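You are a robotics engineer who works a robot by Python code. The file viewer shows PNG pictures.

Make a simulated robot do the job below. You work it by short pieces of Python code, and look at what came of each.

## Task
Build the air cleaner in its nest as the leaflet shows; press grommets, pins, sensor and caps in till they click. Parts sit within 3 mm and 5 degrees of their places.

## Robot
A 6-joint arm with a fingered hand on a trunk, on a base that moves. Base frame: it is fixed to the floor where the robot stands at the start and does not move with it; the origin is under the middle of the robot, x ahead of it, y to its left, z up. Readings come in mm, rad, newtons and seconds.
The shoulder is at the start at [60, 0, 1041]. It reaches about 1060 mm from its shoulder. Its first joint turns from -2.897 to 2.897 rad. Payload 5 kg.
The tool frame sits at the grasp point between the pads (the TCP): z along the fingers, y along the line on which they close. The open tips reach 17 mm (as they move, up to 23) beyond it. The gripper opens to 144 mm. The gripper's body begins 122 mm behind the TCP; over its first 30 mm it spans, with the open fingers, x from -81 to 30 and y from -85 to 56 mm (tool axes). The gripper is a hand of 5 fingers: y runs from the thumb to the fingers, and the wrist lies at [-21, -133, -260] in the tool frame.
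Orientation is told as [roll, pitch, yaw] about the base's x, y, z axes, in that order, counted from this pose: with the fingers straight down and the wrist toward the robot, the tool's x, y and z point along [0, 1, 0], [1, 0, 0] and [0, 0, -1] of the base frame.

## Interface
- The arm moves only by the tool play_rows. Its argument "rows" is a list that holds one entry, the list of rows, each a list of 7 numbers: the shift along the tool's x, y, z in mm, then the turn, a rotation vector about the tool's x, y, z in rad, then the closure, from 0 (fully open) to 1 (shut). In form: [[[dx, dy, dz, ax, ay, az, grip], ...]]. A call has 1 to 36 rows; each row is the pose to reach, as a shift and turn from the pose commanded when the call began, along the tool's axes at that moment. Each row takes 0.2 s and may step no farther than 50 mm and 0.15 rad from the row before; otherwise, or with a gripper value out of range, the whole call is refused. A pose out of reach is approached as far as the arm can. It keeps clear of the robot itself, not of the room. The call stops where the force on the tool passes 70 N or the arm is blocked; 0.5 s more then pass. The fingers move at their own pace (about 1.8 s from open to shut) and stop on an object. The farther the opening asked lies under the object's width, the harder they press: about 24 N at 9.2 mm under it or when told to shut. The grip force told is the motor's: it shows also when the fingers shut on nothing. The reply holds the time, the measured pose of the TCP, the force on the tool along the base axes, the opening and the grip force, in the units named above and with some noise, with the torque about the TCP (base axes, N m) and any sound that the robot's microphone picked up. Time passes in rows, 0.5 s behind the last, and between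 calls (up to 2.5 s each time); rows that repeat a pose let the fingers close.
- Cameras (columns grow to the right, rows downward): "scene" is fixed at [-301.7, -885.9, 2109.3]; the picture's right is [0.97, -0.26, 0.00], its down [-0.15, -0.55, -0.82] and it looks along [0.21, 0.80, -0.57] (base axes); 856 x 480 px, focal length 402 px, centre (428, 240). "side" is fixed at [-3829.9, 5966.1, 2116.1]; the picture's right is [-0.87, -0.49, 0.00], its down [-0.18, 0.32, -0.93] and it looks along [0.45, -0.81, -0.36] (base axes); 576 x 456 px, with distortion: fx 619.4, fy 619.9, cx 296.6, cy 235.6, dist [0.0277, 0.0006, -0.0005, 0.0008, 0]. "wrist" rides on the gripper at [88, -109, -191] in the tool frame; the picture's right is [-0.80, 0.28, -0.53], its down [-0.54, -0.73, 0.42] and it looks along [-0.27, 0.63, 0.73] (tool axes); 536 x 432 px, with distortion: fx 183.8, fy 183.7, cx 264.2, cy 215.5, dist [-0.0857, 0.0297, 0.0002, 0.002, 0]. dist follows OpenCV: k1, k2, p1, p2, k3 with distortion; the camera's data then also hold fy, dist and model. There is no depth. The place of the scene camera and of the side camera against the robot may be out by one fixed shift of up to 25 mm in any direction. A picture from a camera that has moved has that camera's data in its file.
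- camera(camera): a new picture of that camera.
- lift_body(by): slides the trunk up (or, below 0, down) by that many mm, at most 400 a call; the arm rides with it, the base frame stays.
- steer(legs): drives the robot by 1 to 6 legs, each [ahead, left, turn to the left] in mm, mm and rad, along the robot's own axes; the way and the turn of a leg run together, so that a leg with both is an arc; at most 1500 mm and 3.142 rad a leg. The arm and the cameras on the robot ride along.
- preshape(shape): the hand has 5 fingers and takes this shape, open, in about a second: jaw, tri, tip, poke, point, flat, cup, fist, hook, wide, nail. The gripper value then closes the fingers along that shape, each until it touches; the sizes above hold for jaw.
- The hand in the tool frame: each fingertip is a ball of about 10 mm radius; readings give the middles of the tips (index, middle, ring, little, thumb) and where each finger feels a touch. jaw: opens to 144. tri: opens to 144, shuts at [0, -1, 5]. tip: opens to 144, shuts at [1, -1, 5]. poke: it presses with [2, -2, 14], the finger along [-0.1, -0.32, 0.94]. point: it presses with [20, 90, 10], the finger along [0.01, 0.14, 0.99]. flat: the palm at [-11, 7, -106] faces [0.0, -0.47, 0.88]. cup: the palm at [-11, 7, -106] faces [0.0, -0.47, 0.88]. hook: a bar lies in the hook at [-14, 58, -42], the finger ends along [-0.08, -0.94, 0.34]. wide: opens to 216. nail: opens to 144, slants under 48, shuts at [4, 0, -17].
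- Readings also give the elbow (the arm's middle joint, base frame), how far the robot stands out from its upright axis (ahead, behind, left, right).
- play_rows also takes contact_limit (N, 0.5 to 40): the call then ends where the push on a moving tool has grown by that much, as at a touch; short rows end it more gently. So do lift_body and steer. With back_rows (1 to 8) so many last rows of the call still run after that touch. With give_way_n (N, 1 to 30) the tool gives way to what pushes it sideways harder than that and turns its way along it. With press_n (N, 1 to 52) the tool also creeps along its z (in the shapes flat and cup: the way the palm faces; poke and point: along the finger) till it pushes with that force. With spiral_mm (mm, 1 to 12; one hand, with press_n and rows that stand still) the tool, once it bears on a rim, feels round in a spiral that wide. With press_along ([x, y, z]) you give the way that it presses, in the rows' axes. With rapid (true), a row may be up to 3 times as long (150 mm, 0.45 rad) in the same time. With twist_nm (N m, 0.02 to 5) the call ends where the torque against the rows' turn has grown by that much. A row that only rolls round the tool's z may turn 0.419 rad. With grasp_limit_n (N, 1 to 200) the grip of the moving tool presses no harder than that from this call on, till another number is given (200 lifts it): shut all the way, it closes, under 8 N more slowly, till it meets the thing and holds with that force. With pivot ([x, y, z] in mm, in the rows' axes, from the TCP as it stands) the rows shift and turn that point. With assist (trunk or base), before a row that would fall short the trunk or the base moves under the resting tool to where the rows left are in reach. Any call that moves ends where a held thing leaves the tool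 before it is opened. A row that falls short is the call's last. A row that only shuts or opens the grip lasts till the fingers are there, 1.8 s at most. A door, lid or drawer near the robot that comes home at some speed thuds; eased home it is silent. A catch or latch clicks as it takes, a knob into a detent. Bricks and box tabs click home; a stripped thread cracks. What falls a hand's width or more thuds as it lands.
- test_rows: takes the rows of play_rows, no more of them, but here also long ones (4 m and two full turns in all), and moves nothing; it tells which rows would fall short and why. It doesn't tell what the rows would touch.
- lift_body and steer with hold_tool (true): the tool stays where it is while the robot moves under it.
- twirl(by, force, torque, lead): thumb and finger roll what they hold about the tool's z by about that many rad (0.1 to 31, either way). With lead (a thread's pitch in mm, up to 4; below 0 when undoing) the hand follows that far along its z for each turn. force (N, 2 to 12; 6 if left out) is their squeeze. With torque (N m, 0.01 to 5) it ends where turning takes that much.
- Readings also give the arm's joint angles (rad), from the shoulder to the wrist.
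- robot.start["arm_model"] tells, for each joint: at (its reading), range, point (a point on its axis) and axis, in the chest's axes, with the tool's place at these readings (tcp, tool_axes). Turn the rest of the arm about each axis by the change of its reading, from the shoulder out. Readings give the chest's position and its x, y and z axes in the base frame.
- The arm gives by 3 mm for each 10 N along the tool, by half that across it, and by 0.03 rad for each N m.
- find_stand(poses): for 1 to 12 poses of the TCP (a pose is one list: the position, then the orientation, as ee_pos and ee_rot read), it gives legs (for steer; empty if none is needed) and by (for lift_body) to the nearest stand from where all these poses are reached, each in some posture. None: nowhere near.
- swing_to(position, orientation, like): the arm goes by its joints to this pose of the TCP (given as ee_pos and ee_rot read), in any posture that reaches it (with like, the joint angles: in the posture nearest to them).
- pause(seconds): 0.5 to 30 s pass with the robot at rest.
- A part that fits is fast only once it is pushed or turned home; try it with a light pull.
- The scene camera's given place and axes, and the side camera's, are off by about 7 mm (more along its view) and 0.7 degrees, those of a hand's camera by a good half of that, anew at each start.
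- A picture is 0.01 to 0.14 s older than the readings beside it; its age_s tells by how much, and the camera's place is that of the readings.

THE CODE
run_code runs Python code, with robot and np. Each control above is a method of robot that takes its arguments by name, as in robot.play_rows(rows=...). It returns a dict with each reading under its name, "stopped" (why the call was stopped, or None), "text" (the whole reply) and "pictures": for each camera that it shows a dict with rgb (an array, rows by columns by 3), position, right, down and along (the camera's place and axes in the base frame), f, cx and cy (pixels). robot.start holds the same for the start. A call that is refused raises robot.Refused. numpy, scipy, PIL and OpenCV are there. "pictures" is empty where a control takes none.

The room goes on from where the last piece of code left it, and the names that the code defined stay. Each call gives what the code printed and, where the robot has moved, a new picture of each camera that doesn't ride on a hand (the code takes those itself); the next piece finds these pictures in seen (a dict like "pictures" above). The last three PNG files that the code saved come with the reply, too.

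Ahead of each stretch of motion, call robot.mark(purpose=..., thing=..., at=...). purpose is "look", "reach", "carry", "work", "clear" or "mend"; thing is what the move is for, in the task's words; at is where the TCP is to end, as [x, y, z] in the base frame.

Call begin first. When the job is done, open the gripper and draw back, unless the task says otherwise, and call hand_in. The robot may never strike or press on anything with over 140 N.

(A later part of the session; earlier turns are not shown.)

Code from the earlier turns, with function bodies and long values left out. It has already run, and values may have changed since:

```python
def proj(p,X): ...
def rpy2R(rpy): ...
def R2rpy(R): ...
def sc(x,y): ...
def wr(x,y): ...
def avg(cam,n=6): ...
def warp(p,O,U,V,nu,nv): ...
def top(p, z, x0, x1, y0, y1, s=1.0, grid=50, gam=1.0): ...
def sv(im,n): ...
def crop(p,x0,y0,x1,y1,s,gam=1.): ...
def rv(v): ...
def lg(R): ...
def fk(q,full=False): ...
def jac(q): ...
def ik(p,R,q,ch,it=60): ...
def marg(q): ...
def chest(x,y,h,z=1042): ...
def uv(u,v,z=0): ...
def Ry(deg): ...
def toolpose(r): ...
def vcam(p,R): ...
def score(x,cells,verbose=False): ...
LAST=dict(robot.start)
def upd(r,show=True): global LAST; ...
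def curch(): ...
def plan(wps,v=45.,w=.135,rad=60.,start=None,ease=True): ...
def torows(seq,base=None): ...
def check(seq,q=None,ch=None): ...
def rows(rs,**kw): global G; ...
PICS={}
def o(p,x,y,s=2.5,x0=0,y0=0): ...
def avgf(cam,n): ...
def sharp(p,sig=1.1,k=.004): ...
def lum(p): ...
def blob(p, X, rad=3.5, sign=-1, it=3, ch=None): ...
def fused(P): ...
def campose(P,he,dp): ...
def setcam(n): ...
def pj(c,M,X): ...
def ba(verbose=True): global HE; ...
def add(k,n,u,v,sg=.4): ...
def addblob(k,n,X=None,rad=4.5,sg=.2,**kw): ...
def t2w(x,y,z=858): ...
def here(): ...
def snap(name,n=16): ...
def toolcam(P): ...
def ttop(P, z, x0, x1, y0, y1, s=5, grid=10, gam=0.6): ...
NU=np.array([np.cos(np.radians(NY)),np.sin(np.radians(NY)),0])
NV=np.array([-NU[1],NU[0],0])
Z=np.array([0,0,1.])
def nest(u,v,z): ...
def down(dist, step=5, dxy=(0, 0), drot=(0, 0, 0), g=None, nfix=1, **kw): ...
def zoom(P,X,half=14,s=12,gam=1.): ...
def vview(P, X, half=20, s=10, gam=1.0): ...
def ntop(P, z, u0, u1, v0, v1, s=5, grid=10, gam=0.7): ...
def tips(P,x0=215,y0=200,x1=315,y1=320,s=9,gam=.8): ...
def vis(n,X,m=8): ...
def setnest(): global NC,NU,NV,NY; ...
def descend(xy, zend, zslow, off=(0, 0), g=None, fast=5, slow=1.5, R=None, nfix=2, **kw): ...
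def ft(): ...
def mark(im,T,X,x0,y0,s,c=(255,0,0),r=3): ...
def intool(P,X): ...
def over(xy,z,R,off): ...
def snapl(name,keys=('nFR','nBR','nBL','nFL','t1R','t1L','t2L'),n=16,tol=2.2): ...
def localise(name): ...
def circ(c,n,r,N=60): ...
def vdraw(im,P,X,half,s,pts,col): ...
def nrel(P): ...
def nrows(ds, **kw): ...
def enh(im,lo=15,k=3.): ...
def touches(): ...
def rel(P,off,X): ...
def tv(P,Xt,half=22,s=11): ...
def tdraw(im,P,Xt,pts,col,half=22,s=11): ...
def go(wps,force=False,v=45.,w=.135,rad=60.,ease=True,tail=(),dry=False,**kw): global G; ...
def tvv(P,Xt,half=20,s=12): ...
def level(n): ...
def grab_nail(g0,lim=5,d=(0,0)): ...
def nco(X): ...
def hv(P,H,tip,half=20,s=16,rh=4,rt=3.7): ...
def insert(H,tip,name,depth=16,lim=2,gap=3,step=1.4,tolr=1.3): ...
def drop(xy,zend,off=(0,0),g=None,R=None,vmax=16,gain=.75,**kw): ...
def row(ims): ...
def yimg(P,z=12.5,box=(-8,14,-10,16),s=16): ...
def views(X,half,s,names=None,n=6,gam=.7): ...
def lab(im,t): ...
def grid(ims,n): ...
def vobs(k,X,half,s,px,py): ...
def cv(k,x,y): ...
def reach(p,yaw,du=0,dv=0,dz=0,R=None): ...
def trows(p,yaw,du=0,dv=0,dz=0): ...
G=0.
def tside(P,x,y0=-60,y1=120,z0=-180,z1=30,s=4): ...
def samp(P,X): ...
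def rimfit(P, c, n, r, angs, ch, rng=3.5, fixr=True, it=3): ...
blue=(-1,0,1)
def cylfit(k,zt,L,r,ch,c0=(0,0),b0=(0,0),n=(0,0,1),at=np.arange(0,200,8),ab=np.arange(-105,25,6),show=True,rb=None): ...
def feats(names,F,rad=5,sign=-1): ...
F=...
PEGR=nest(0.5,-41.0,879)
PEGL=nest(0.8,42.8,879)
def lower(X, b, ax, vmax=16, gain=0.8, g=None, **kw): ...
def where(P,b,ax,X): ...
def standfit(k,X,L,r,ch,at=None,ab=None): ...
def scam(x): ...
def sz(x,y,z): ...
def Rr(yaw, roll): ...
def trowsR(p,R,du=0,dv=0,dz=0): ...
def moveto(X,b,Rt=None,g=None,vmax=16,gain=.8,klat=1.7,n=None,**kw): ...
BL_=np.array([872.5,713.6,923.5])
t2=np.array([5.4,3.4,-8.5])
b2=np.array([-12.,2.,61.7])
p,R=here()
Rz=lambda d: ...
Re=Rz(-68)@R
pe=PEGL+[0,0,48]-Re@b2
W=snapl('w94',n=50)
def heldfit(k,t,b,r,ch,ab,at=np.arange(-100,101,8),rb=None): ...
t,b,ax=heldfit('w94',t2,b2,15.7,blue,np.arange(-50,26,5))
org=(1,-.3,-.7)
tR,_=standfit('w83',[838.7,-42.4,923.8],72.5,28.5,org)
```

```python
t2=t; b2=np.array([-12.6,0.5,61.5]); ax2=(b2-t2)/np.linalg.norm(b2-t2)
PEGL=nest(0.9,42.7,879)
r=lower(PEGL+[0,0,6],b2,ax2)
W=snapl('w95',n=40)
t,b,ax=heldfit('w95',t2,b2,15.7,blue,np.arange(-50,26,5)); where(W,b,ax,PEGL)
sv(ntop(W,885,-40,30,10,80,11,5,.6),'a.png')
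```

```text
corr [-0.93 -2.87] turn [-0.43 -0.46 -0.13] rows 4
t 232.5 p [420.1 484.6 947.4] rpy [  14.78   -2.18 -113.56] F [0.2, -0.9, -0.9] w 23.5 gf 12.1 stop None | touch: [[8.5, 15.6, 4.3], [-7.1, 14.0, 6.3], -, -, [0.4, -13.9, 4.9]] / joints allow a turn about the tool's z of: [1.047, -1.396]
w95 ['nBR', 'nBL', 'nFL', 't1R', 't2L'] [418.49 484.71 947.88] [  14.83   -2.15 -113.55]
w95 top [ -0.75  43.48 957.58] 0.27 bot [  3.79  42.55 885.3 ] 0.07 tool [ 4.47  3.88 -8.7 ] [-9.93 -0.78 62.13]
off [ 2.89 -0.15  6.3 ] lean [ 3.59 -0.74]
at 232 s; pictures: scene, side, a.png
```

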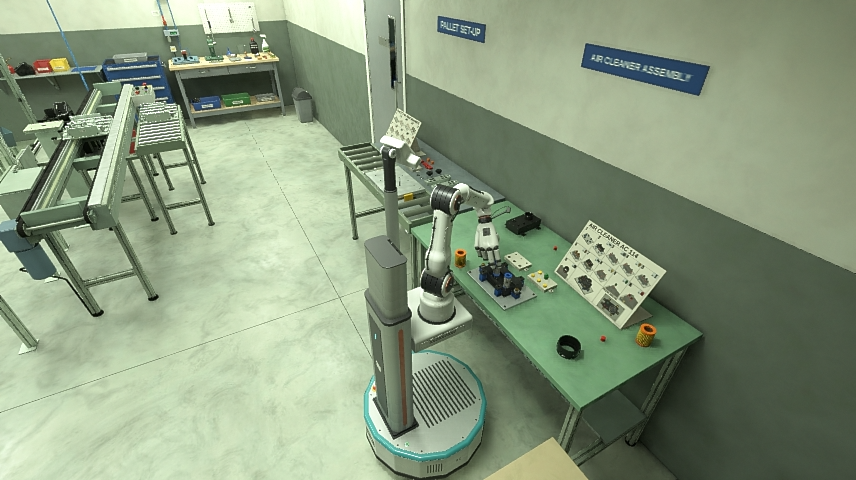

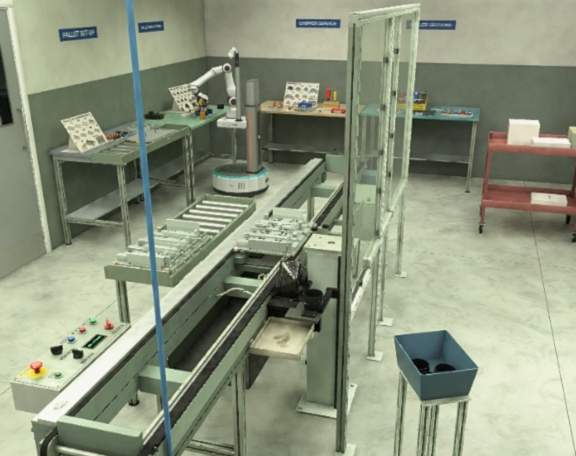

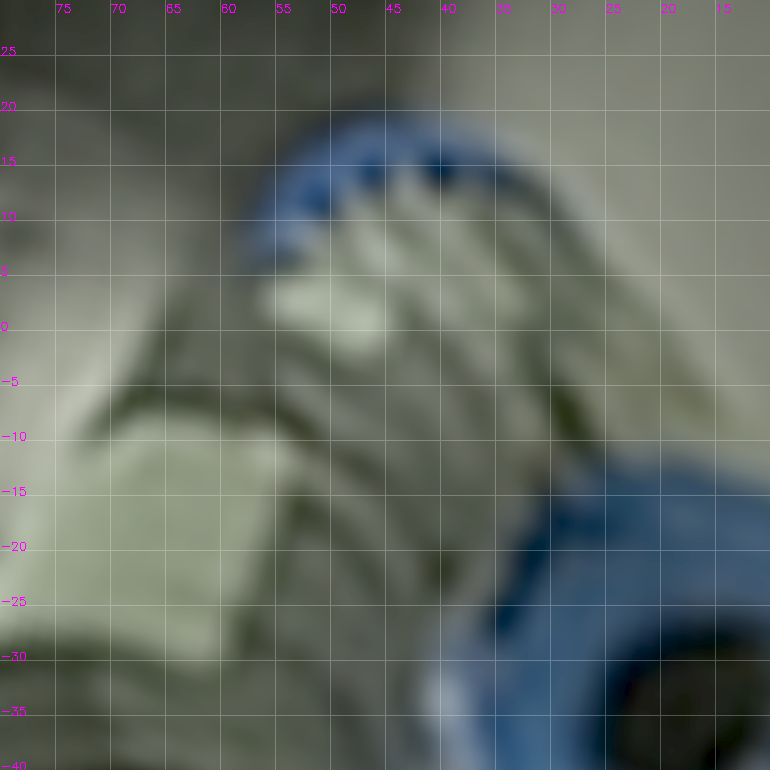

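```python
W=snapl('w96',n=40)
t,b,ax=heldfit('w96',t,b,15.7,blue,np.arange(-50,26,5)); e=where(W,b,ax,PEGL)
p,R=here(); dr=lg(R.T@(level(R@ax)@R))*.85; B0=p+R@b; d=-(e[0]*NU+e[1]*NV)*.8
rs=[]
for i,z in enumerate([0.5,1.5,3]+list(np.arange(5,26,2))):
    a=min(1,(i+1)/3); Rk=R@rv(dr*a); pk=B0+d*a-Z*z-Rk@b; rs.append([*(R.T@(pk-p)),*(dr*a),G])
r=rows(rs,contact_limit=3)
W=snapl('w97',n=40)
t,b,ax=heldfit('w97',t,b,15.7,blue,np.arange(-50,26,5)); e=where(W,b,ax,PEGL)
sv(ntop(W,868,-40,30,10,80,11,5,.6),'a.png')
```

```text
w96 ['nBR', 'nBL', 'nFL', 't1R', 't2L'] [418.49 484.71 947.88] [  14.83   -2.15 -113.55]
w96 top [ -0.79  43.56 957.57] 0.27 bot [  3.74  42.62 885.29] 0.13 tool [ 4.4   3.84 -8.72] [-10.01  -0.81  62.11]
off [ 2.84 -0.08  6.29] lean [ 3.58 -0.74]
t 235.5 p [420.8 484.2 929.3] rpy [  12.2    -3.27 -113.5 ] F [-0.4, 0.8, 0.9] w 23.8 gf 11.9 stop stopped in row 13: the force on the tool changed by as much as was asked; the commanded pose now lies on the row's line, as far along as the tool got | touch: [[9.6, 16.4, 4.1], [-7.9, 14.8, 5.9], -, -, [-0.9, -13.1, 3.7]] / joints allow a turn about the tool's z of: [1.222, -1.396] / stopped in row 13: the force on the tool changed by as much as was asked; the commanded pose now lies on the row's line, as far along as the tool got
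w97 ['nBR', 'nBL', 'nFL', 't1R', 't2L'] [420.5  484.08 929.73] [  12.18   -3.27 -113.5 ]
w97 top [  1.07  42.62 939.38] 0.36 bot [  1.77  42.56 866.95] 0.11 tool [ 3.92  3.9  -8.81] [-10.75  -0.6   61.97]
off [  0.87  -0.14 -12.05] lean [ 0.55 -0.05]
at 236 s; pictures: scene, side, a.png
```

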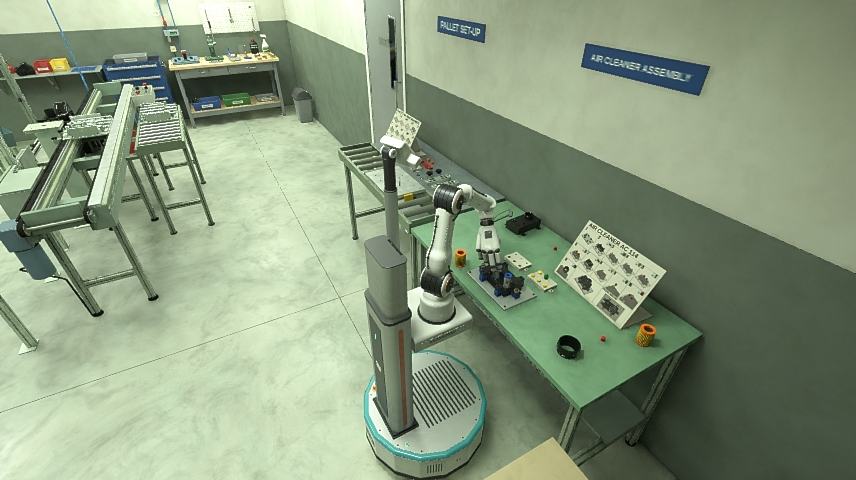

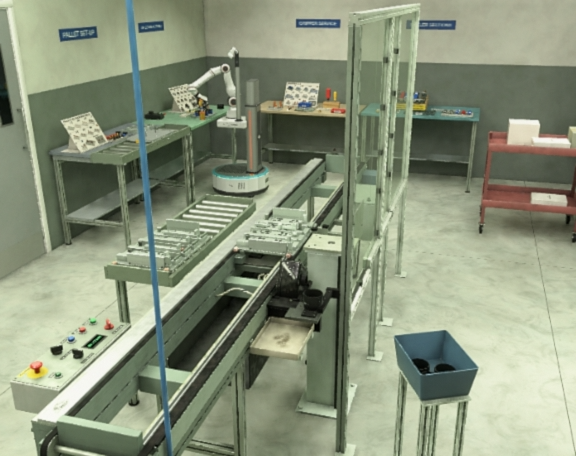

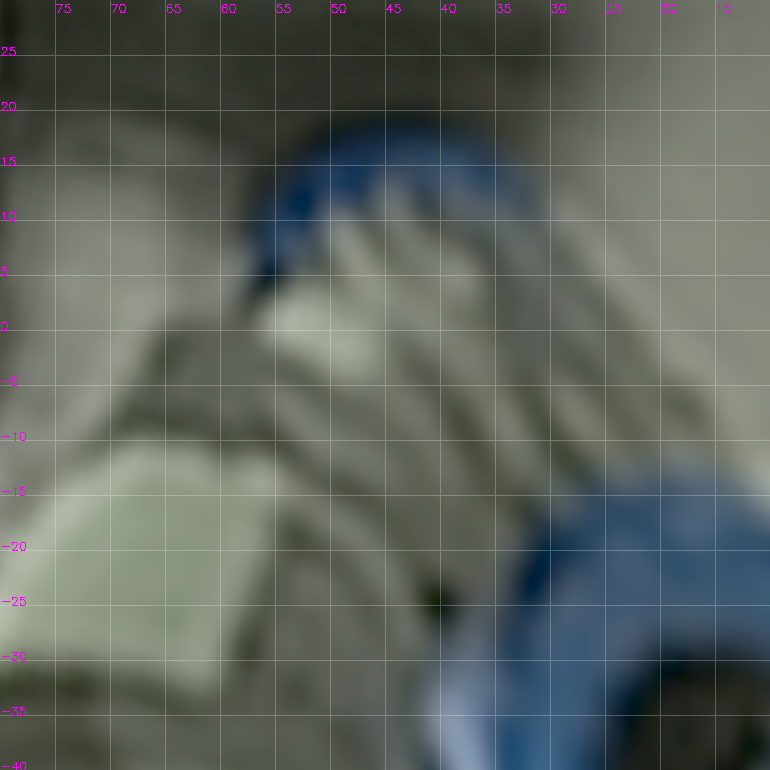

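```python
robot.mark(purpose="clear", thing="safety element (left)", at=[420,484,975])
r=nrows([(0,0,0.3,.76),(0,0,0.5,.69),(0,0,2,.67),(0,0,14,.67),(0,0,32,.67),(0,0,46,.66)])
W=snapl('w98',n=30)
standfit('w98',[*PEGL[:2],939.6],72.3,15.7,blue); standfit('w98',[*PEGR[:2],939.6],72.3,15.7,blue)
OL=np.array([296.0,640.0,923.8])
robot.mark(purpose="reach", thing="orange filter (left)", at=[296,640,917])
R=Ry(-112)@rv(np.array([np.radians(-1),0,0]))
p=here()[0]
go([(p*.5+.5*np.r_[OL[:2],1005],None,.55),(np.r_[OL[:2],966],R,.43)],v=40)
W=snapl('w99',n=30)
t,b=standfit('w99',OL,72.5,28.5,org); print(t,intool(W,t),LAST['fingertips'])
sv(top(W,923.8,240,350,590,700,6,10),'b.png'); sv(W['rgb'],'a.png')
```

```text
t 238.4 p [420.4 483.3 975.8] rpy [  11.97   -3.44 -113.39] F [-0.2, -0.5, -0.8] w 47.4 gf 0.1 stop None | joints allow a turn about the tool's z of: [1.222, -1.571]
w98 ['nFR', 'nBR', 'nBL', 'nFL', 't1R', 't2L'] [420.59 484.3  976.4 ] [  12.05   -3.47 -113.35]
w98 top [ -0.02  42.34 939.6 ] (15.7, 0.4) bot [  2.08  42.46 867.3 ] (15.7, 0.41)
w98 top [ -0.58 -43.27 939.6 ] (15.7, 0.34) bot [  2.43 -41.32 867.3 ] (15.7, 0.31)
rows 7 maxerr 0.0000 minsv 0.35 minmarg 0.56 maxdq 0.08 qend [-0.81  0.16  0.    1.86 -0.88  2.23  2.22]
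t 240.3 p [296.7 638.9 966. ] rpy [   0.     -1.09 -112.19] F [-0.6, -0.4, 0.0] w 80.2 gf 0.1 stop None | joints allow a turn about the tool's z of: [1.047, -2.618]
w99 ['nBL', 'nFL', 't2L'] [296.32 639.93 966.96] [   0.05   -1.13 -112.2 ]
w99 top [-85.04 224.83 923.8 ] (28.5, 0.61) bot [-85.2  225.57 851.3 ] (28.5, 0.31)
[296.27 638.53 923.8 ] [ 0.45  0.46 43.17] [[13.6, 50.7, 5.5], [-12.0, 50.5, 7.1], [-34.7, -9.4, -78.0], [-52.3, -9.9, -87.7], [-0.5, -52.6, 4.2]]
at 240 s; pictures: scene, side, b.png, a.png
```

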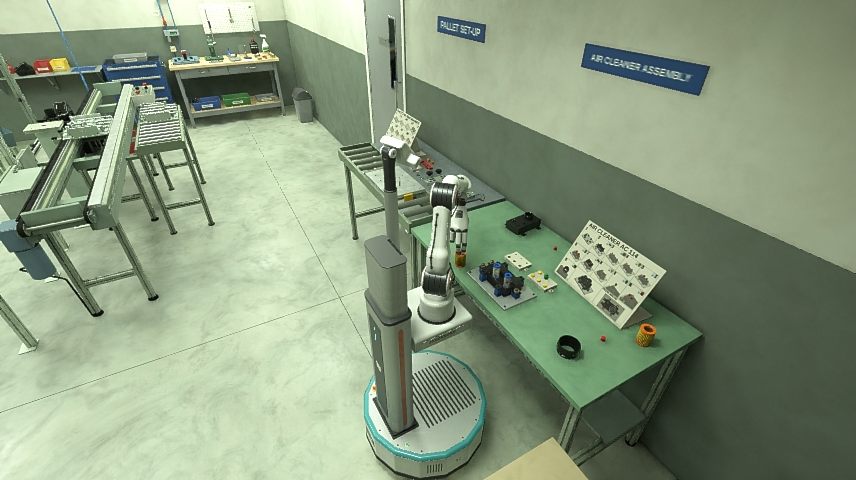

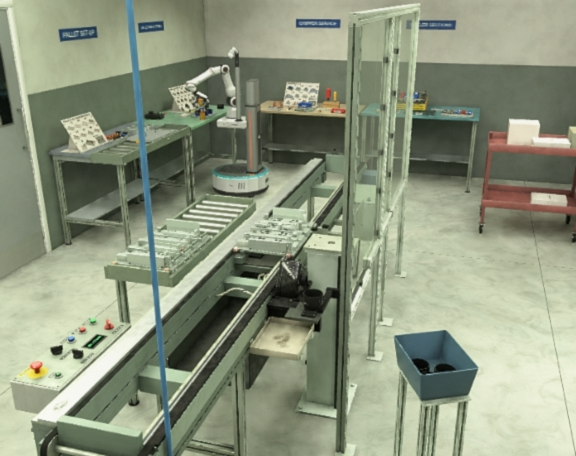

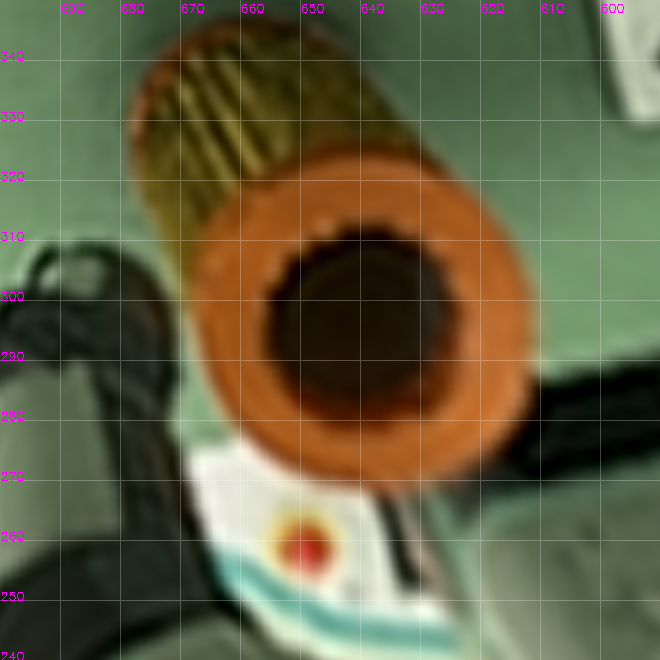

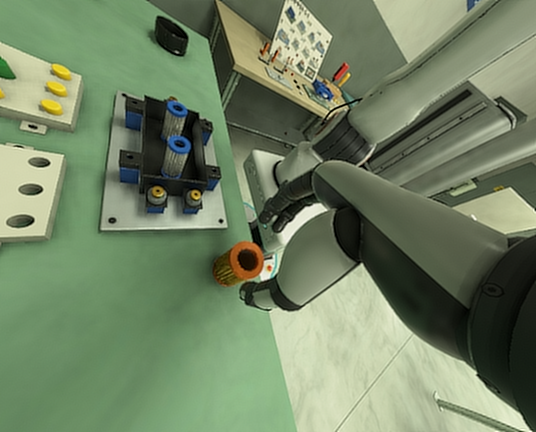

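```python
OL=np.array([296.3,638.8,923.8])
moveto([*OL[:2],913.5],(0.4,1,4.5),g=.46,vmax=16)
W=snapl('w100',n=20)
t,b=standfit('w100',OL,72.5,28.5,org); print(t,intool(W,[*t[:2],913.5]),LAST['fingertips'])
sv(top(W,923.8,240,350,590,700,6,10),'b.png')
```

```text
corr [0.01 0.03] turn [0. 0. 0.] rows 5
t 241.6 p [294.8 639.2 916. ] rpy [  -0.06   -1.09 -112.3 ] F [-0.6, 0.1, -0.6] w 77.1 gf 0.0 stop None | joints allow a turn about the tool's z of: [0.873, -2.094]
w100 ['nBL', 'nFL'] [295.33 640.2  915.72] [  -0.05   -1.13 -112.27]
w100 top [-84.83 224.49 923.8 ] (28.5, 0.69) bot [-85.37 225.78 851.3 ] (28.5, 0.34)
[296.55 638.24 923.8 ] [1.88 1.31 2.25] [[13.2, 48.5, 5.7], [-11.8, 48.8, 6.0], [-34.7, -9.4, -78.0], [-52.2, -10.4, -86.6], [0.2, -49.7, 4.0]]
at 242 s; pictures: scene, side, b.png
```

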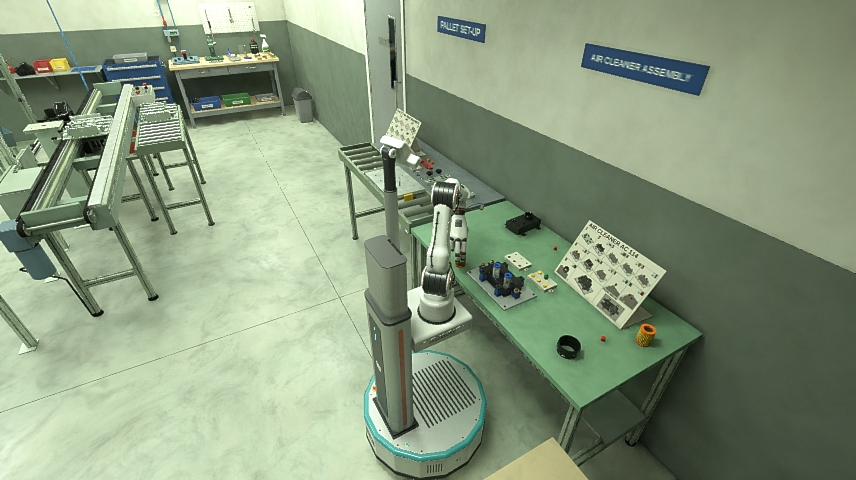

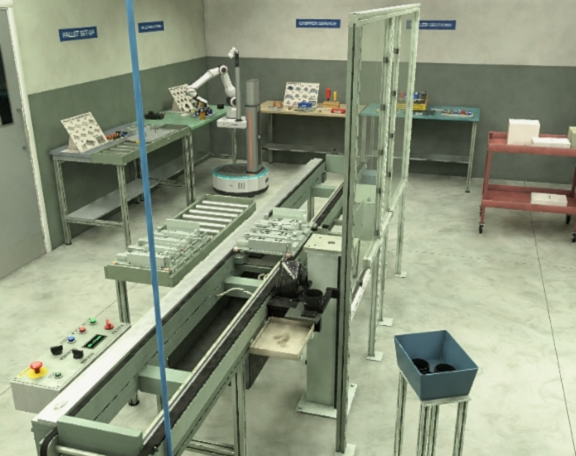

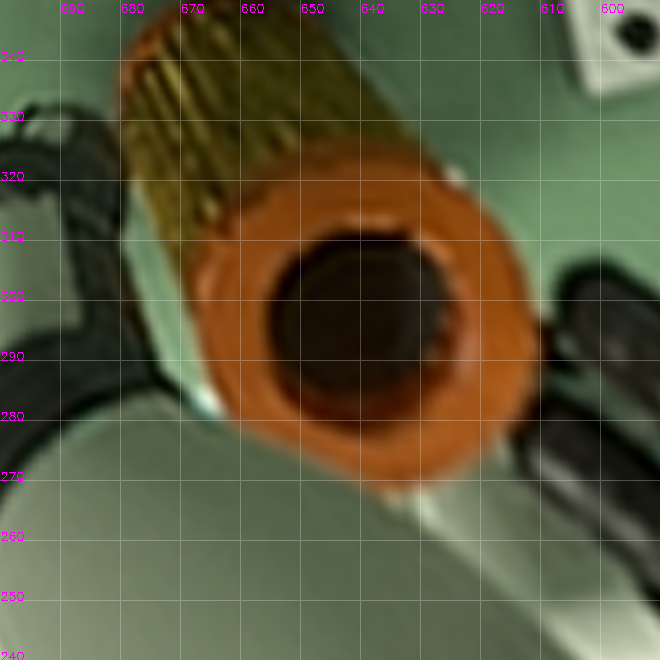

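```python
r=rows([[.9,0,-1,0,0,0,.51],[.9,0,-1.2,0,0,0,.56],[.9,0,-1.2,0,0,0,.6],[.9,0,-1.2,0,0,0,1.]],grasp_limit_n=14)
print(LAST['fingertips'])
W=snapl('w101',n=20)
t3=intool(W,OL); b3=intool(W,OL-[0,0,72.6])
ato=np.r_[np.arange(-30,121,7)]
t3,b3,ax3=heldfit('w101',t3,b3,28.5,org,np.arange(-60,50,6),at=ato)
tc=touches(); assert tc[0] and tc[1] and tc[4]
EL=nest(0.9,42.5,939.6); ER=nest(0.6,-41.7,939.6)
robot.mark(purpose="carry", thing="orange filter (left)", at=[float(EL[0]),float(EL[1]),933])
p,R=here(); Re=Rz(-6)@level(R@ax3)@R
pe=EL+[0,0,24]-Re@b3
go([(p+[0,0,70],R,1),(np.r_[p[:2]*.8+.2*pe[:2],1040],R,1),(pe+[0,0,8]+.15*np.r_[p[:2]-pe[:2],0],Re,1),(pe,Re,1)],v=40,rad=40)
W=snapl('w102',n=50)
t3,b3,ax3=heldfit('w102',t3,b3,28.5,org,np.arange(-60,50,6),at=ato); where(W,b3,ax3,EL)
sv(W['rgb'],'b.png'); sv(ntop(W,963,-70,60,-30,100,7,10),'a.png')
```

```text
t 243.9 p [296.5 639.4 916.3] rpy [  -0.23   -1.03 -112.07] F [0.5, -0.6, -0.6] w 50.2 gf 13.8 stop None | mean force: [0.04, 0.05, 0.23] / touch: [[8.8, 28.2, 5.3], [-8.6, 27.8, 5.8], -, -, [0.0, -26.4, 4.6]] / joints allow a turn about the tool's z of: [0.873, -2.094]
[[12.5, 34.9, 5.0], [-12.4, 35.5, 4.6], [-35.2, -10.0, -82.4], [-50.7, -11.4, -90.4], [-0.1, -34.6, 3.9]]
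w101 ['nBL', 'nFL'] [296.4  639.61 916.78] [  -0.2    -1.02 -112.17]
w101 top [-87.39 223.43 923.79] 0.59 bot [-85.78 224.79 851.2 ] 0.3 tool [-0.85  3.67 -6.94] [-0.07  0.33 65.6 ]
rows 9 maxerr 0.0000 minsv 0.27 minmarg 0.36 maxdq 0.14 qend [-0.35  0.07  0.    1.81 -1.22  2.4   1.75]
t 246.2 p [ 423.4  483.5 1031. ] rpy [  -0.63   -2.75 -117.91] F [-0.3, -0.2, -1.2] w 49.0 gf 14.6 stop None | touch: [[9.0, 25.7, 5.3], [-7.8, 27.8, 4.6], -, -, [-0.3, -25.9, 3.8]] / joints allow a turn about the tool's z of: [1.571, -1.92]
w102 ['nFR', 'nBR', 'nBL', 'nFL', 't1R', 't2L'] [ 423.25  483.1  1031.34] [  -0.55   -2.74 -117.94]
w102 top [   0.46   42.8  1038.45] 0.52 bot [  0.48  44.   965.84] 0.39 tool [-1.3   4.22 -6.91] [-1.38 -0.17 65.59]
off [-0.42  1.5  26.24] lean [0.01 0.95]
at 246 s; pictures: scene, side, b.png, a.png
```

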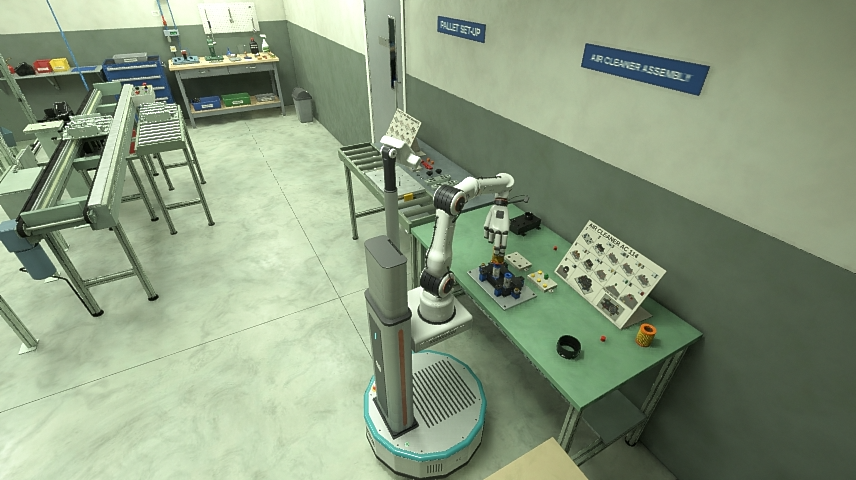

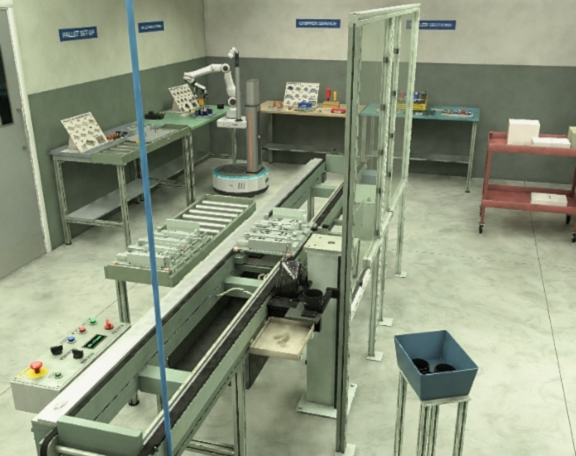

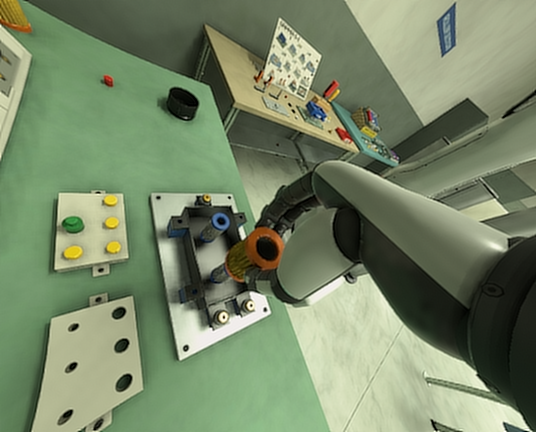

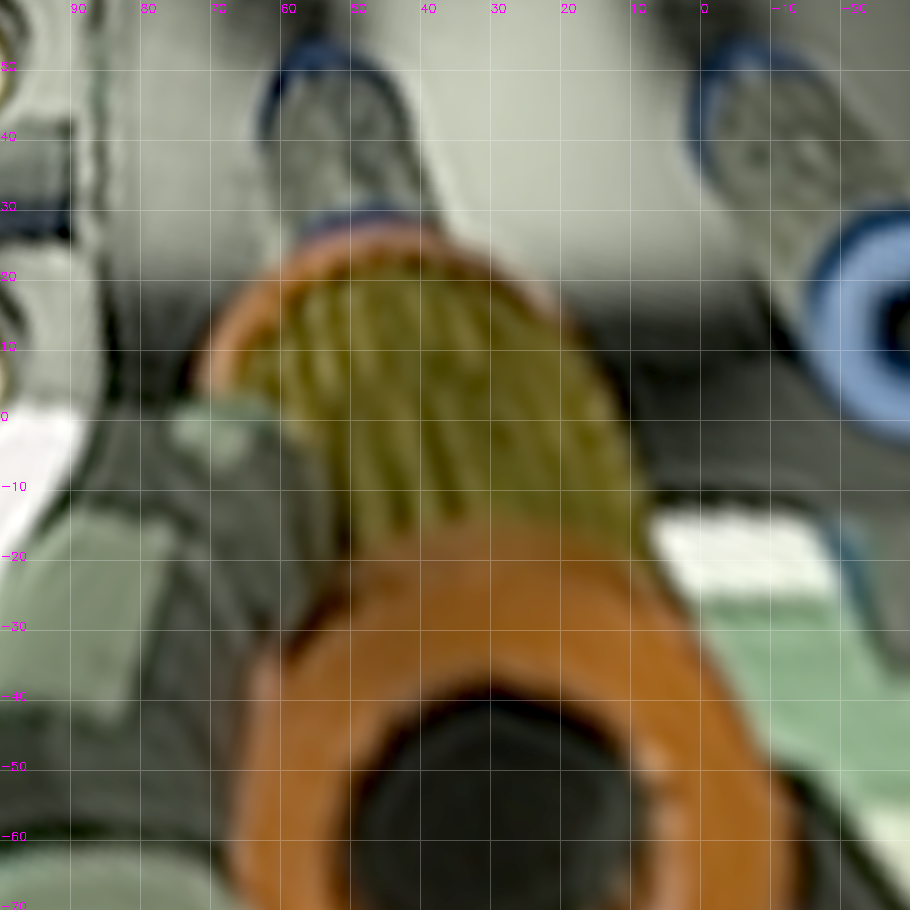

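```python
r=lower(EL+[0,0,5],b3,ax3,vmax=12)
W=snapl('w103',n=40)
t3,b3,ax3=heldfit('w103',t3,b3,28.5,org,np.arange(-60,35,6),at=ato); e=where(W,b3,ax3,EL)
standfit('w103',EL,72.3,15.7,blue); standfit('w103',ER,72.3,15.7,blue)
sv(ntop(W,944,-70,60,-30,100,7,10),'a.png')
```

```text
corr [ 0.59 -1.09] turn [-0.73  0.61  0.04] rows 3
t 247.2 p [ 424.2  482.8 1007.8] rpy [   0.11   -3.44 -118.03] F [0.2, -0.3, -0.3] w 49.0 gf 13.8 stop None | touch: [[8.9, 26.5, 5.1], [-8.1, 28.2, 4.9], -, -, [0.0, -25.8, 4.1]] / joints allow a turn about the tool's z of: [1.396, -1.92]
w103 ['nFR', 'nBR', 'nBL', 'nFL', 't1R', 't2L'] [ 423.49  483.59 1008.39] [   0.19   -3.42 -118.02]
w103 top [   0.25   43.3  1015.53] 0.48 bot [  1.19  43.72 942.9 ] 0.39 tool [-1.68  4.61 -6.88] [-1.49 -0.66 65.56]
off [0.29 1.22 3.3 ] lean [0.74 0.33]
w103 top [ -1.19  46.33 939.6 ] (15.7, 1.2) bot [  1.62  42.8  867.3 ] (15.7, 0.4)
w103 top [ -0.94 -42.59 939.6 ] (15.7, 0.36) bot [  1.91 -41.64 867.3 ] (15.7, 0.36)
at 247 s; pictures: scene, side, a.png
```

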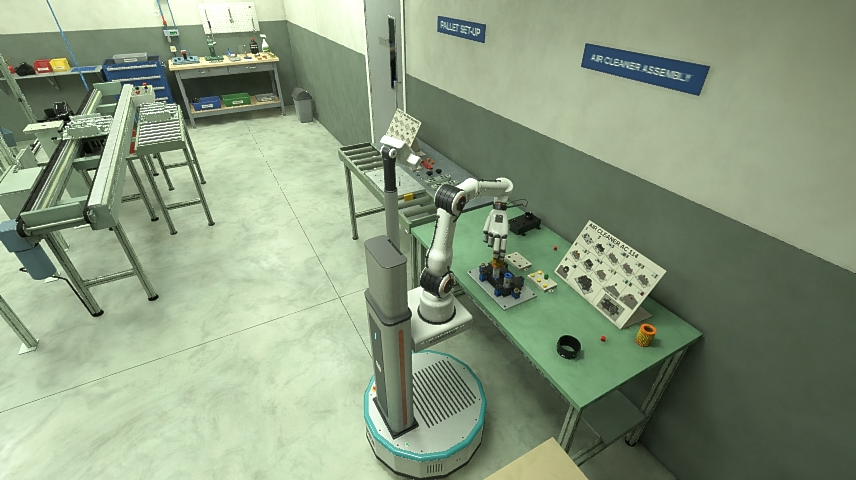

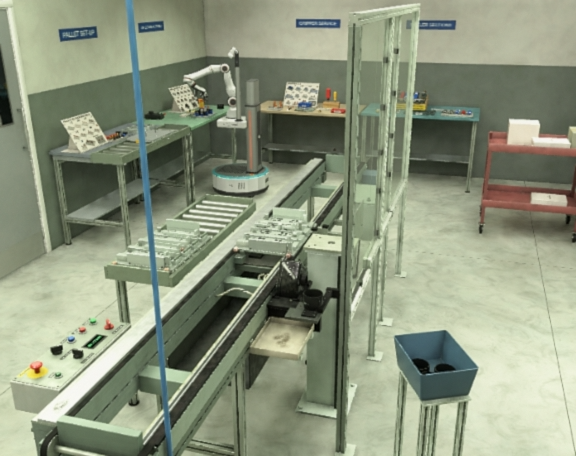

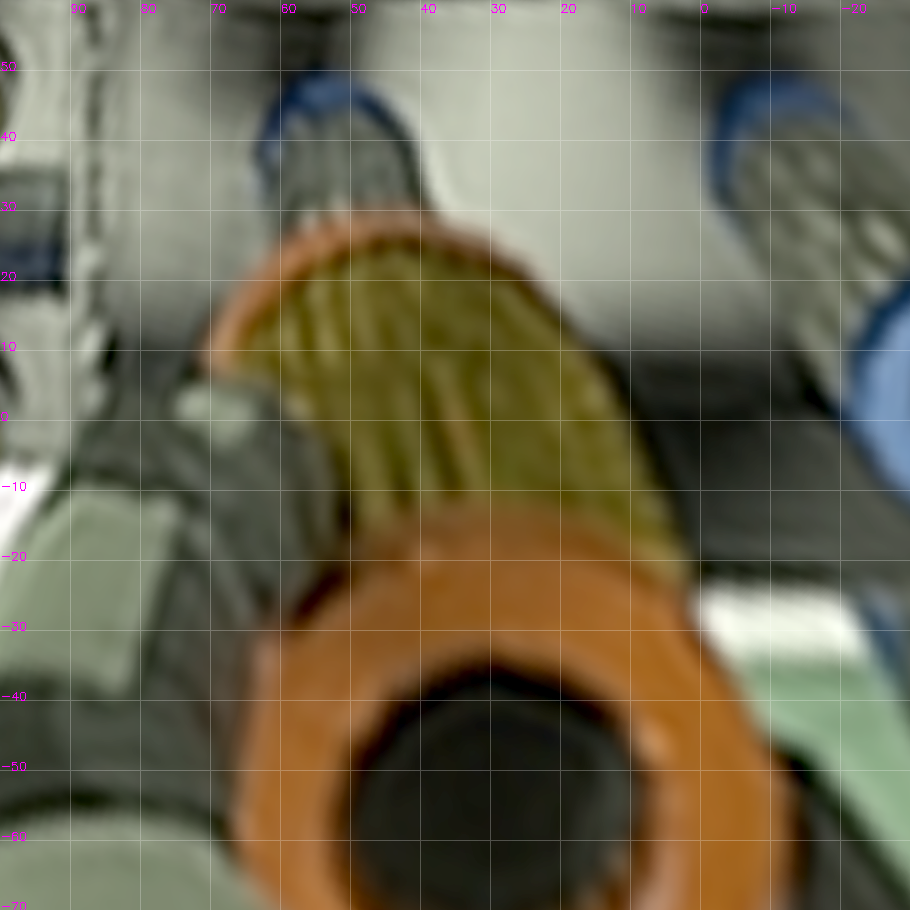

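```python
zs=[0.5,1.5,3,5,7.5,10.5,14]+list(np.arange(19,72,5))+[72,74.5,77,79,81]
r=nrows([(-0.3*min(1,(i+1)/2),-0.9*min(1,(i+1)/2),-z,G) for i,z in enumerate(zs)],contact_limit=4)
W=snapl('w104',n=40)
t,b,ax=heldfit('w104',t3,b3,28.5,org,np.arange(-60,35,6),at=ato); e=where(W,b,ax,EL)
sv(ntop(W,940,-50,70,-20,100,7,10),'a.png')
```

```text
t 252.3 p [424.6 482.5 933.5] rpy [   0.06   -3.09 -118.03] F [0.9, 0.4, -0.1] w 48.0 gf 14.5 stop stopped in row 23: the force on the tool changed by as much as was asked; the commanded pose now lies on the row's line, as far along as the tool got | touch: [[8.7, 28.5, 5.2], [-9.5, 27.5, 5.8], -, -, [0.3, -25.7, 4.4]] / joints allow a turn about the tool's z of: [1.396, -1.92] / stopped in row 23: the force on the tool changed by as much as was asked; the commanded pose now lies on the row's line, as far along as the tool got
w104 ['nFR', 'nBR', 'nBL', 't1R', 't2L'] [424.02 482.37 933.4 ] [   0.08   -3.22 -118.04]
w104 top [  0.81  41.26 940.52] 0.51 bot [ -0.04  44.13 867.91] 0.95 tool [-0.97  4.93 -6.85] [-3.6  -0.76 65.55]
off [ -0.94   1.63 -71.69] lean [-0.67  2.27]
at 252 s; pictures: scene, side, a.png
```

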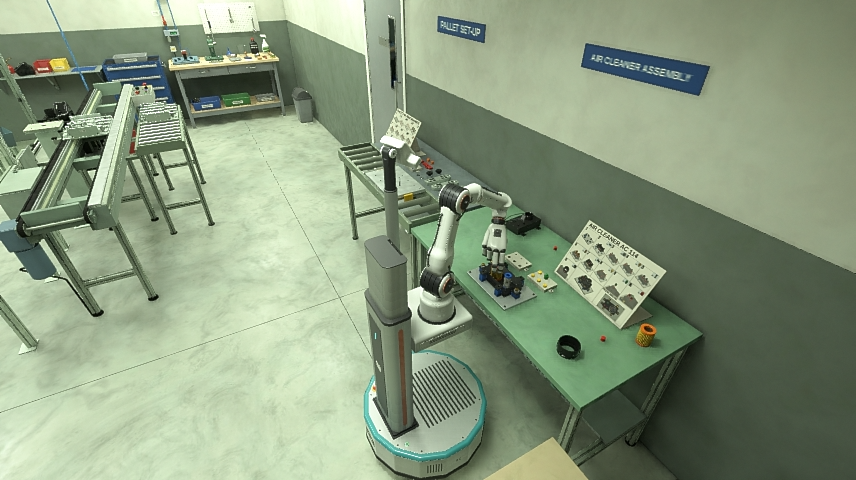

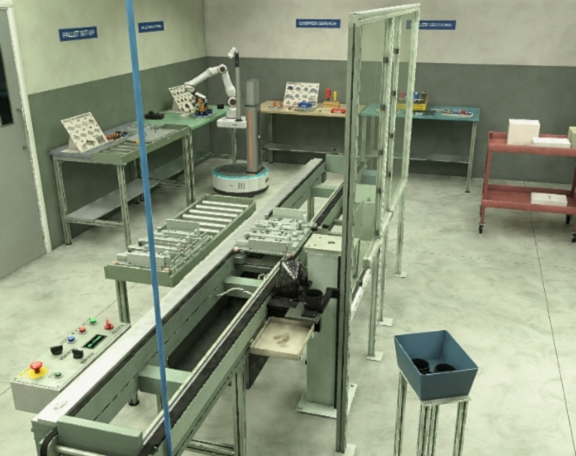

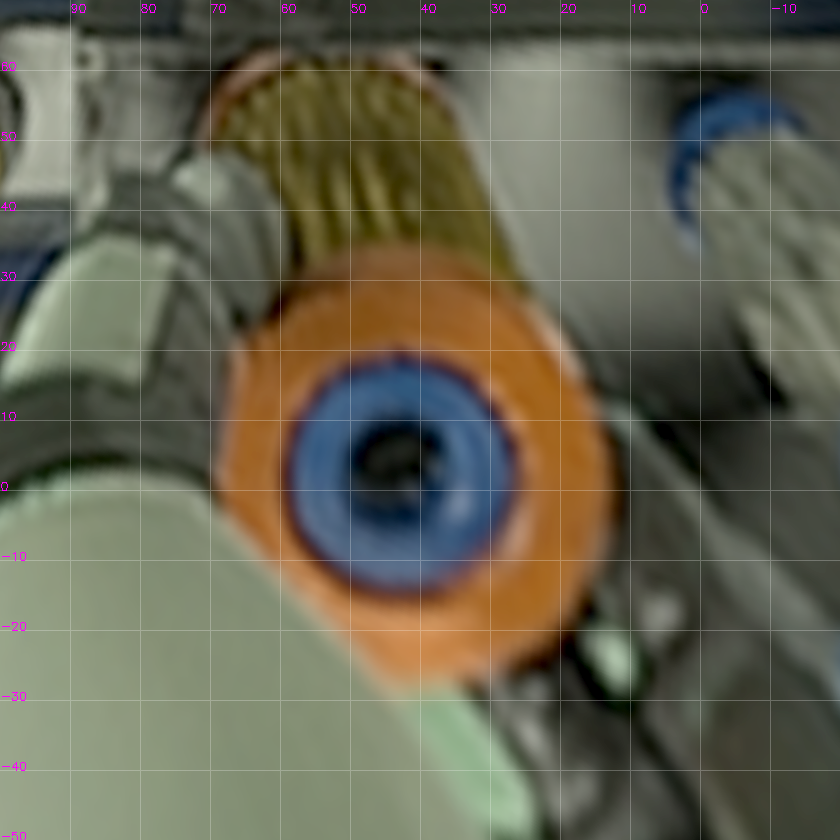

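```python
robot.mark(purpose="clear", thing="orange filter (left)", at=[424,482,985])
r=nrows([(0,0,0.2,.6),(0,0,0.4,.53),(0,0,2,.51),(0,0,14,.51),(0,0,34,.5),(0,0,50,.48)])
W=snapl('w105',n=30)
standfit('w105',[*EL[:2],940],72.5,28.5,org,ab=np.arange(30,70,5))
sv(ntop(W,940,-50,70,-80,100,6,10),'c.png')
OR=np.array([839.5,-41.5,923.8])
robot.mark(purpose="reach", thing="orange filter (right)", at=[839,-41,917])
R=Ry(-27)@rv(np.array([np.radians(-2.5),0,0]))
go([(nest(25,-60,1015),Ry(-95),.46),(nest(170,-440,1000),Ry(-42),.43),(np.r_[OR[:2],964],R,.43)],v=48,w=.14)
W=snapl('w106',n=30)
t,b=standfit('w106',OR,72.5,28.5,org); print(t,b,intool(W,t),LAST['fingertips'])
sv(top(W,923.8,780,890,-100,10,6,10),'b.png'); sv(W['rgb'],'a.png')
```

```text
t 254.8 p [424.9 482.3 983.8] rpy [   0.06   -3.09 -118.03] F [-0.4, 0.3, -1.1] w 73.4 gf 0.1 stop None | joints allow a turn about the tool's z of: [1.396, -1.92]
w105 ['nFR', 'nBR', 'nBL', 't1R', 't2L'] [424.91 483.26 984.41] [   0.07   -3.18 -118.  ]
w105 top [  1.11  41.76 940.  ] (28.5, 0.53) bot [  3.17  41.61 867.5 ] (28.5, 0.17)
rows 17 maxerr 0.0001 minsv 0.19 minmarg 0.53 maxdq 0.24 qend [ 0.77  0.86  0.    0.82 -0.19  0.9  -0.31]
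t 258.8 p [840.6 -46.1 960. ] rpy [ -0.29  -2.46 -27.16] F [-0.4, -0.1, -0.7] w 80.8 gf 0.0 stop None | joints allow a turn about the tool's z of: [0.873, -0.524]
w106 [] [839.11 -46.39 960.66] [ -0.24  -2.42 -27.14]
w106 top [ 290.18 -558.28  923.8 ] (28.5, 0.17) bot [ 289.5  -559.06  851.3 ] (28.5, 0.33)
[837.23 -40.74 923.8 ] [836.74 -41.66 851.3 ] [ 4.33 -5.8  36.63] [[12.6, 51.2, 6.0], [-12.6, 50.8, 5.1], [-35.9, -10.3, -78.9], [-51.0, -12.3, -88.0], [0.4, -52.3, 3.8]]
at 259 s; pictures: scene, side, c.png, b.png, a.png
```

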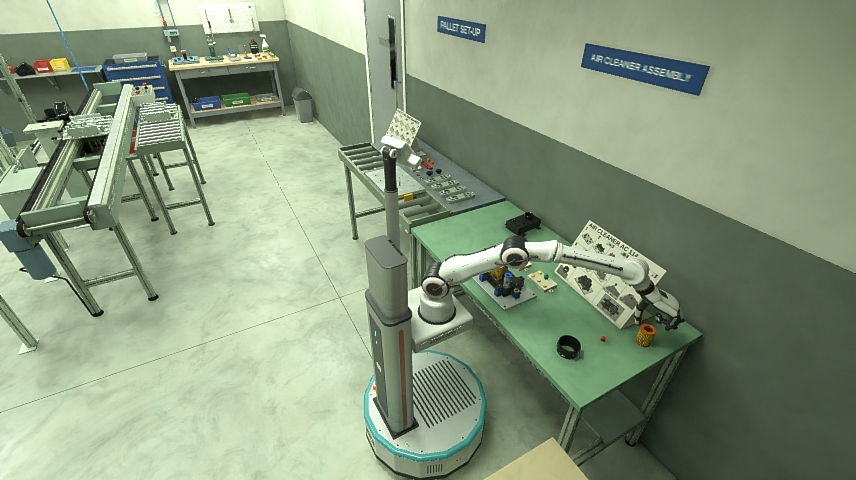

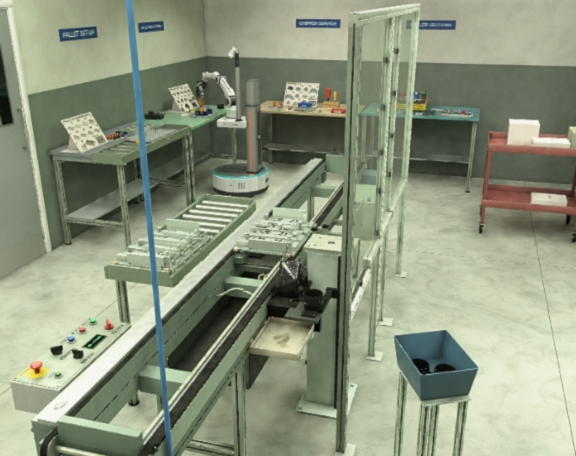

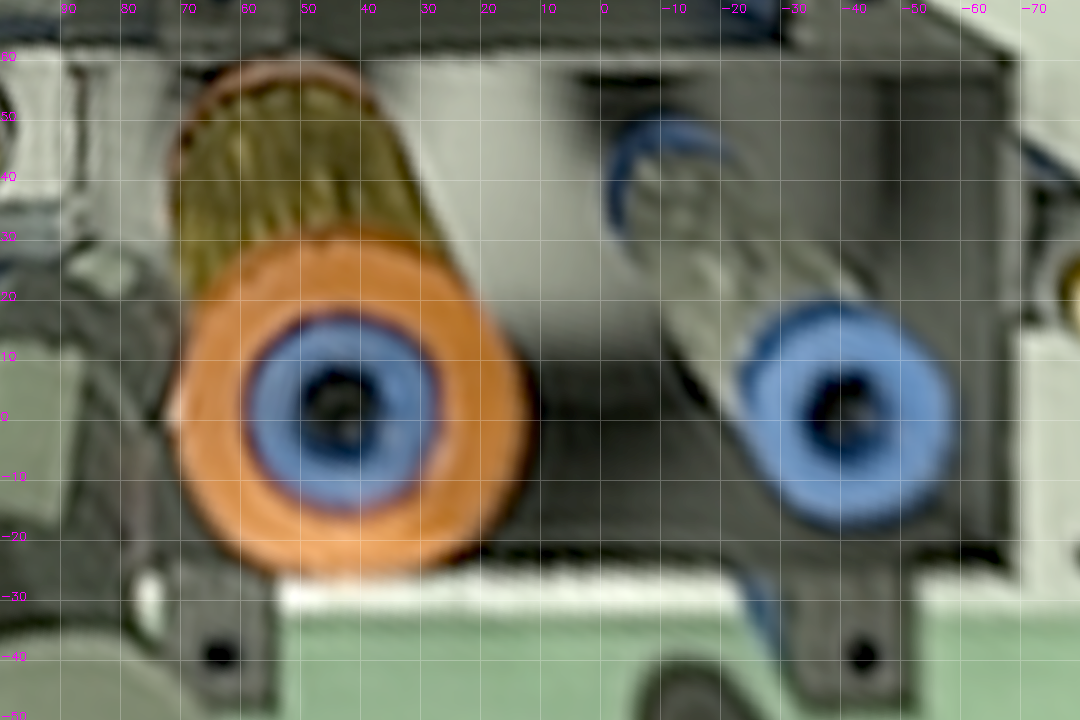

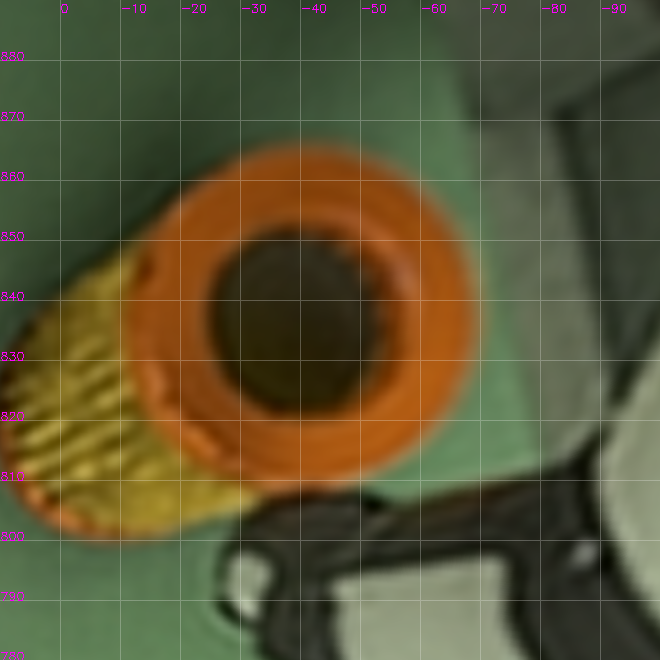

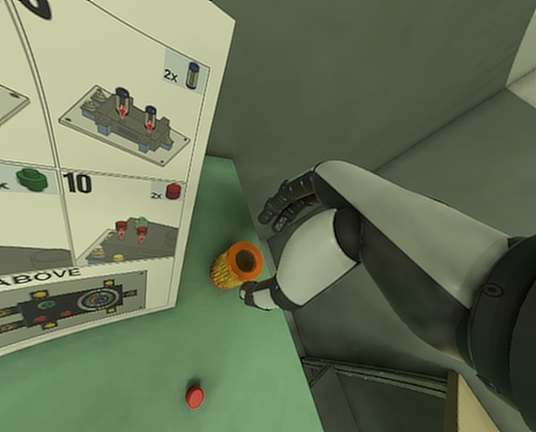

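```python
OR=np.array([837.1,-41.0,923.8])
moveto([*OR[:2],913],(0.4,1,4.5),g=.45,vmax=15,klat=2.4)
W=snapl('w107',n=20)
t,b=standfit('w107',OR,72.5,28.5,org,at=180+np.arange(-30,121,7)); c=intool(W,[*t[:2],913]); print(t,c,LAST['fingertips'])
sv(top(W,923.8,780,890,-100,10,6,10),'b.png')
sv(row([crop(PICS['w106'],0,140,200,360,4)]),'a.png')
```

```text
corr [-2.94  5.08] turn [0. 0. 0.] rows 5
t 260.9 p [835.3 -38.6 919.2] rpy [ -0.29  -2.52 -27.1 ] F [0.7, 0.0, 0.3] w 79.7 gf 0.0 stop None | joints allow a turn about the tool's z of: [0.873, -0.524]
w107 [] [834.91 -38.51 919.43] [ -0.2   -2.5  -27.12]
w107 top [ 290.22 -558.2   923.8 ] (28.5, 0.4) bot [ 289.5  -558.19  851.3 ] (28.5, 0.32)
[837.25 -40.66 923.8 ] [-0.83  2.78  6.56] [[13.9, 50.9, 5.4], [-12.4, 50.1, 5.1], [-35.9, -10.3, -78.9], [-51.0, -12.3, -88.0], [-0.2, -51.5, 3.7]]
at 261 s; pictures: scene, side, b.png, a.png
```

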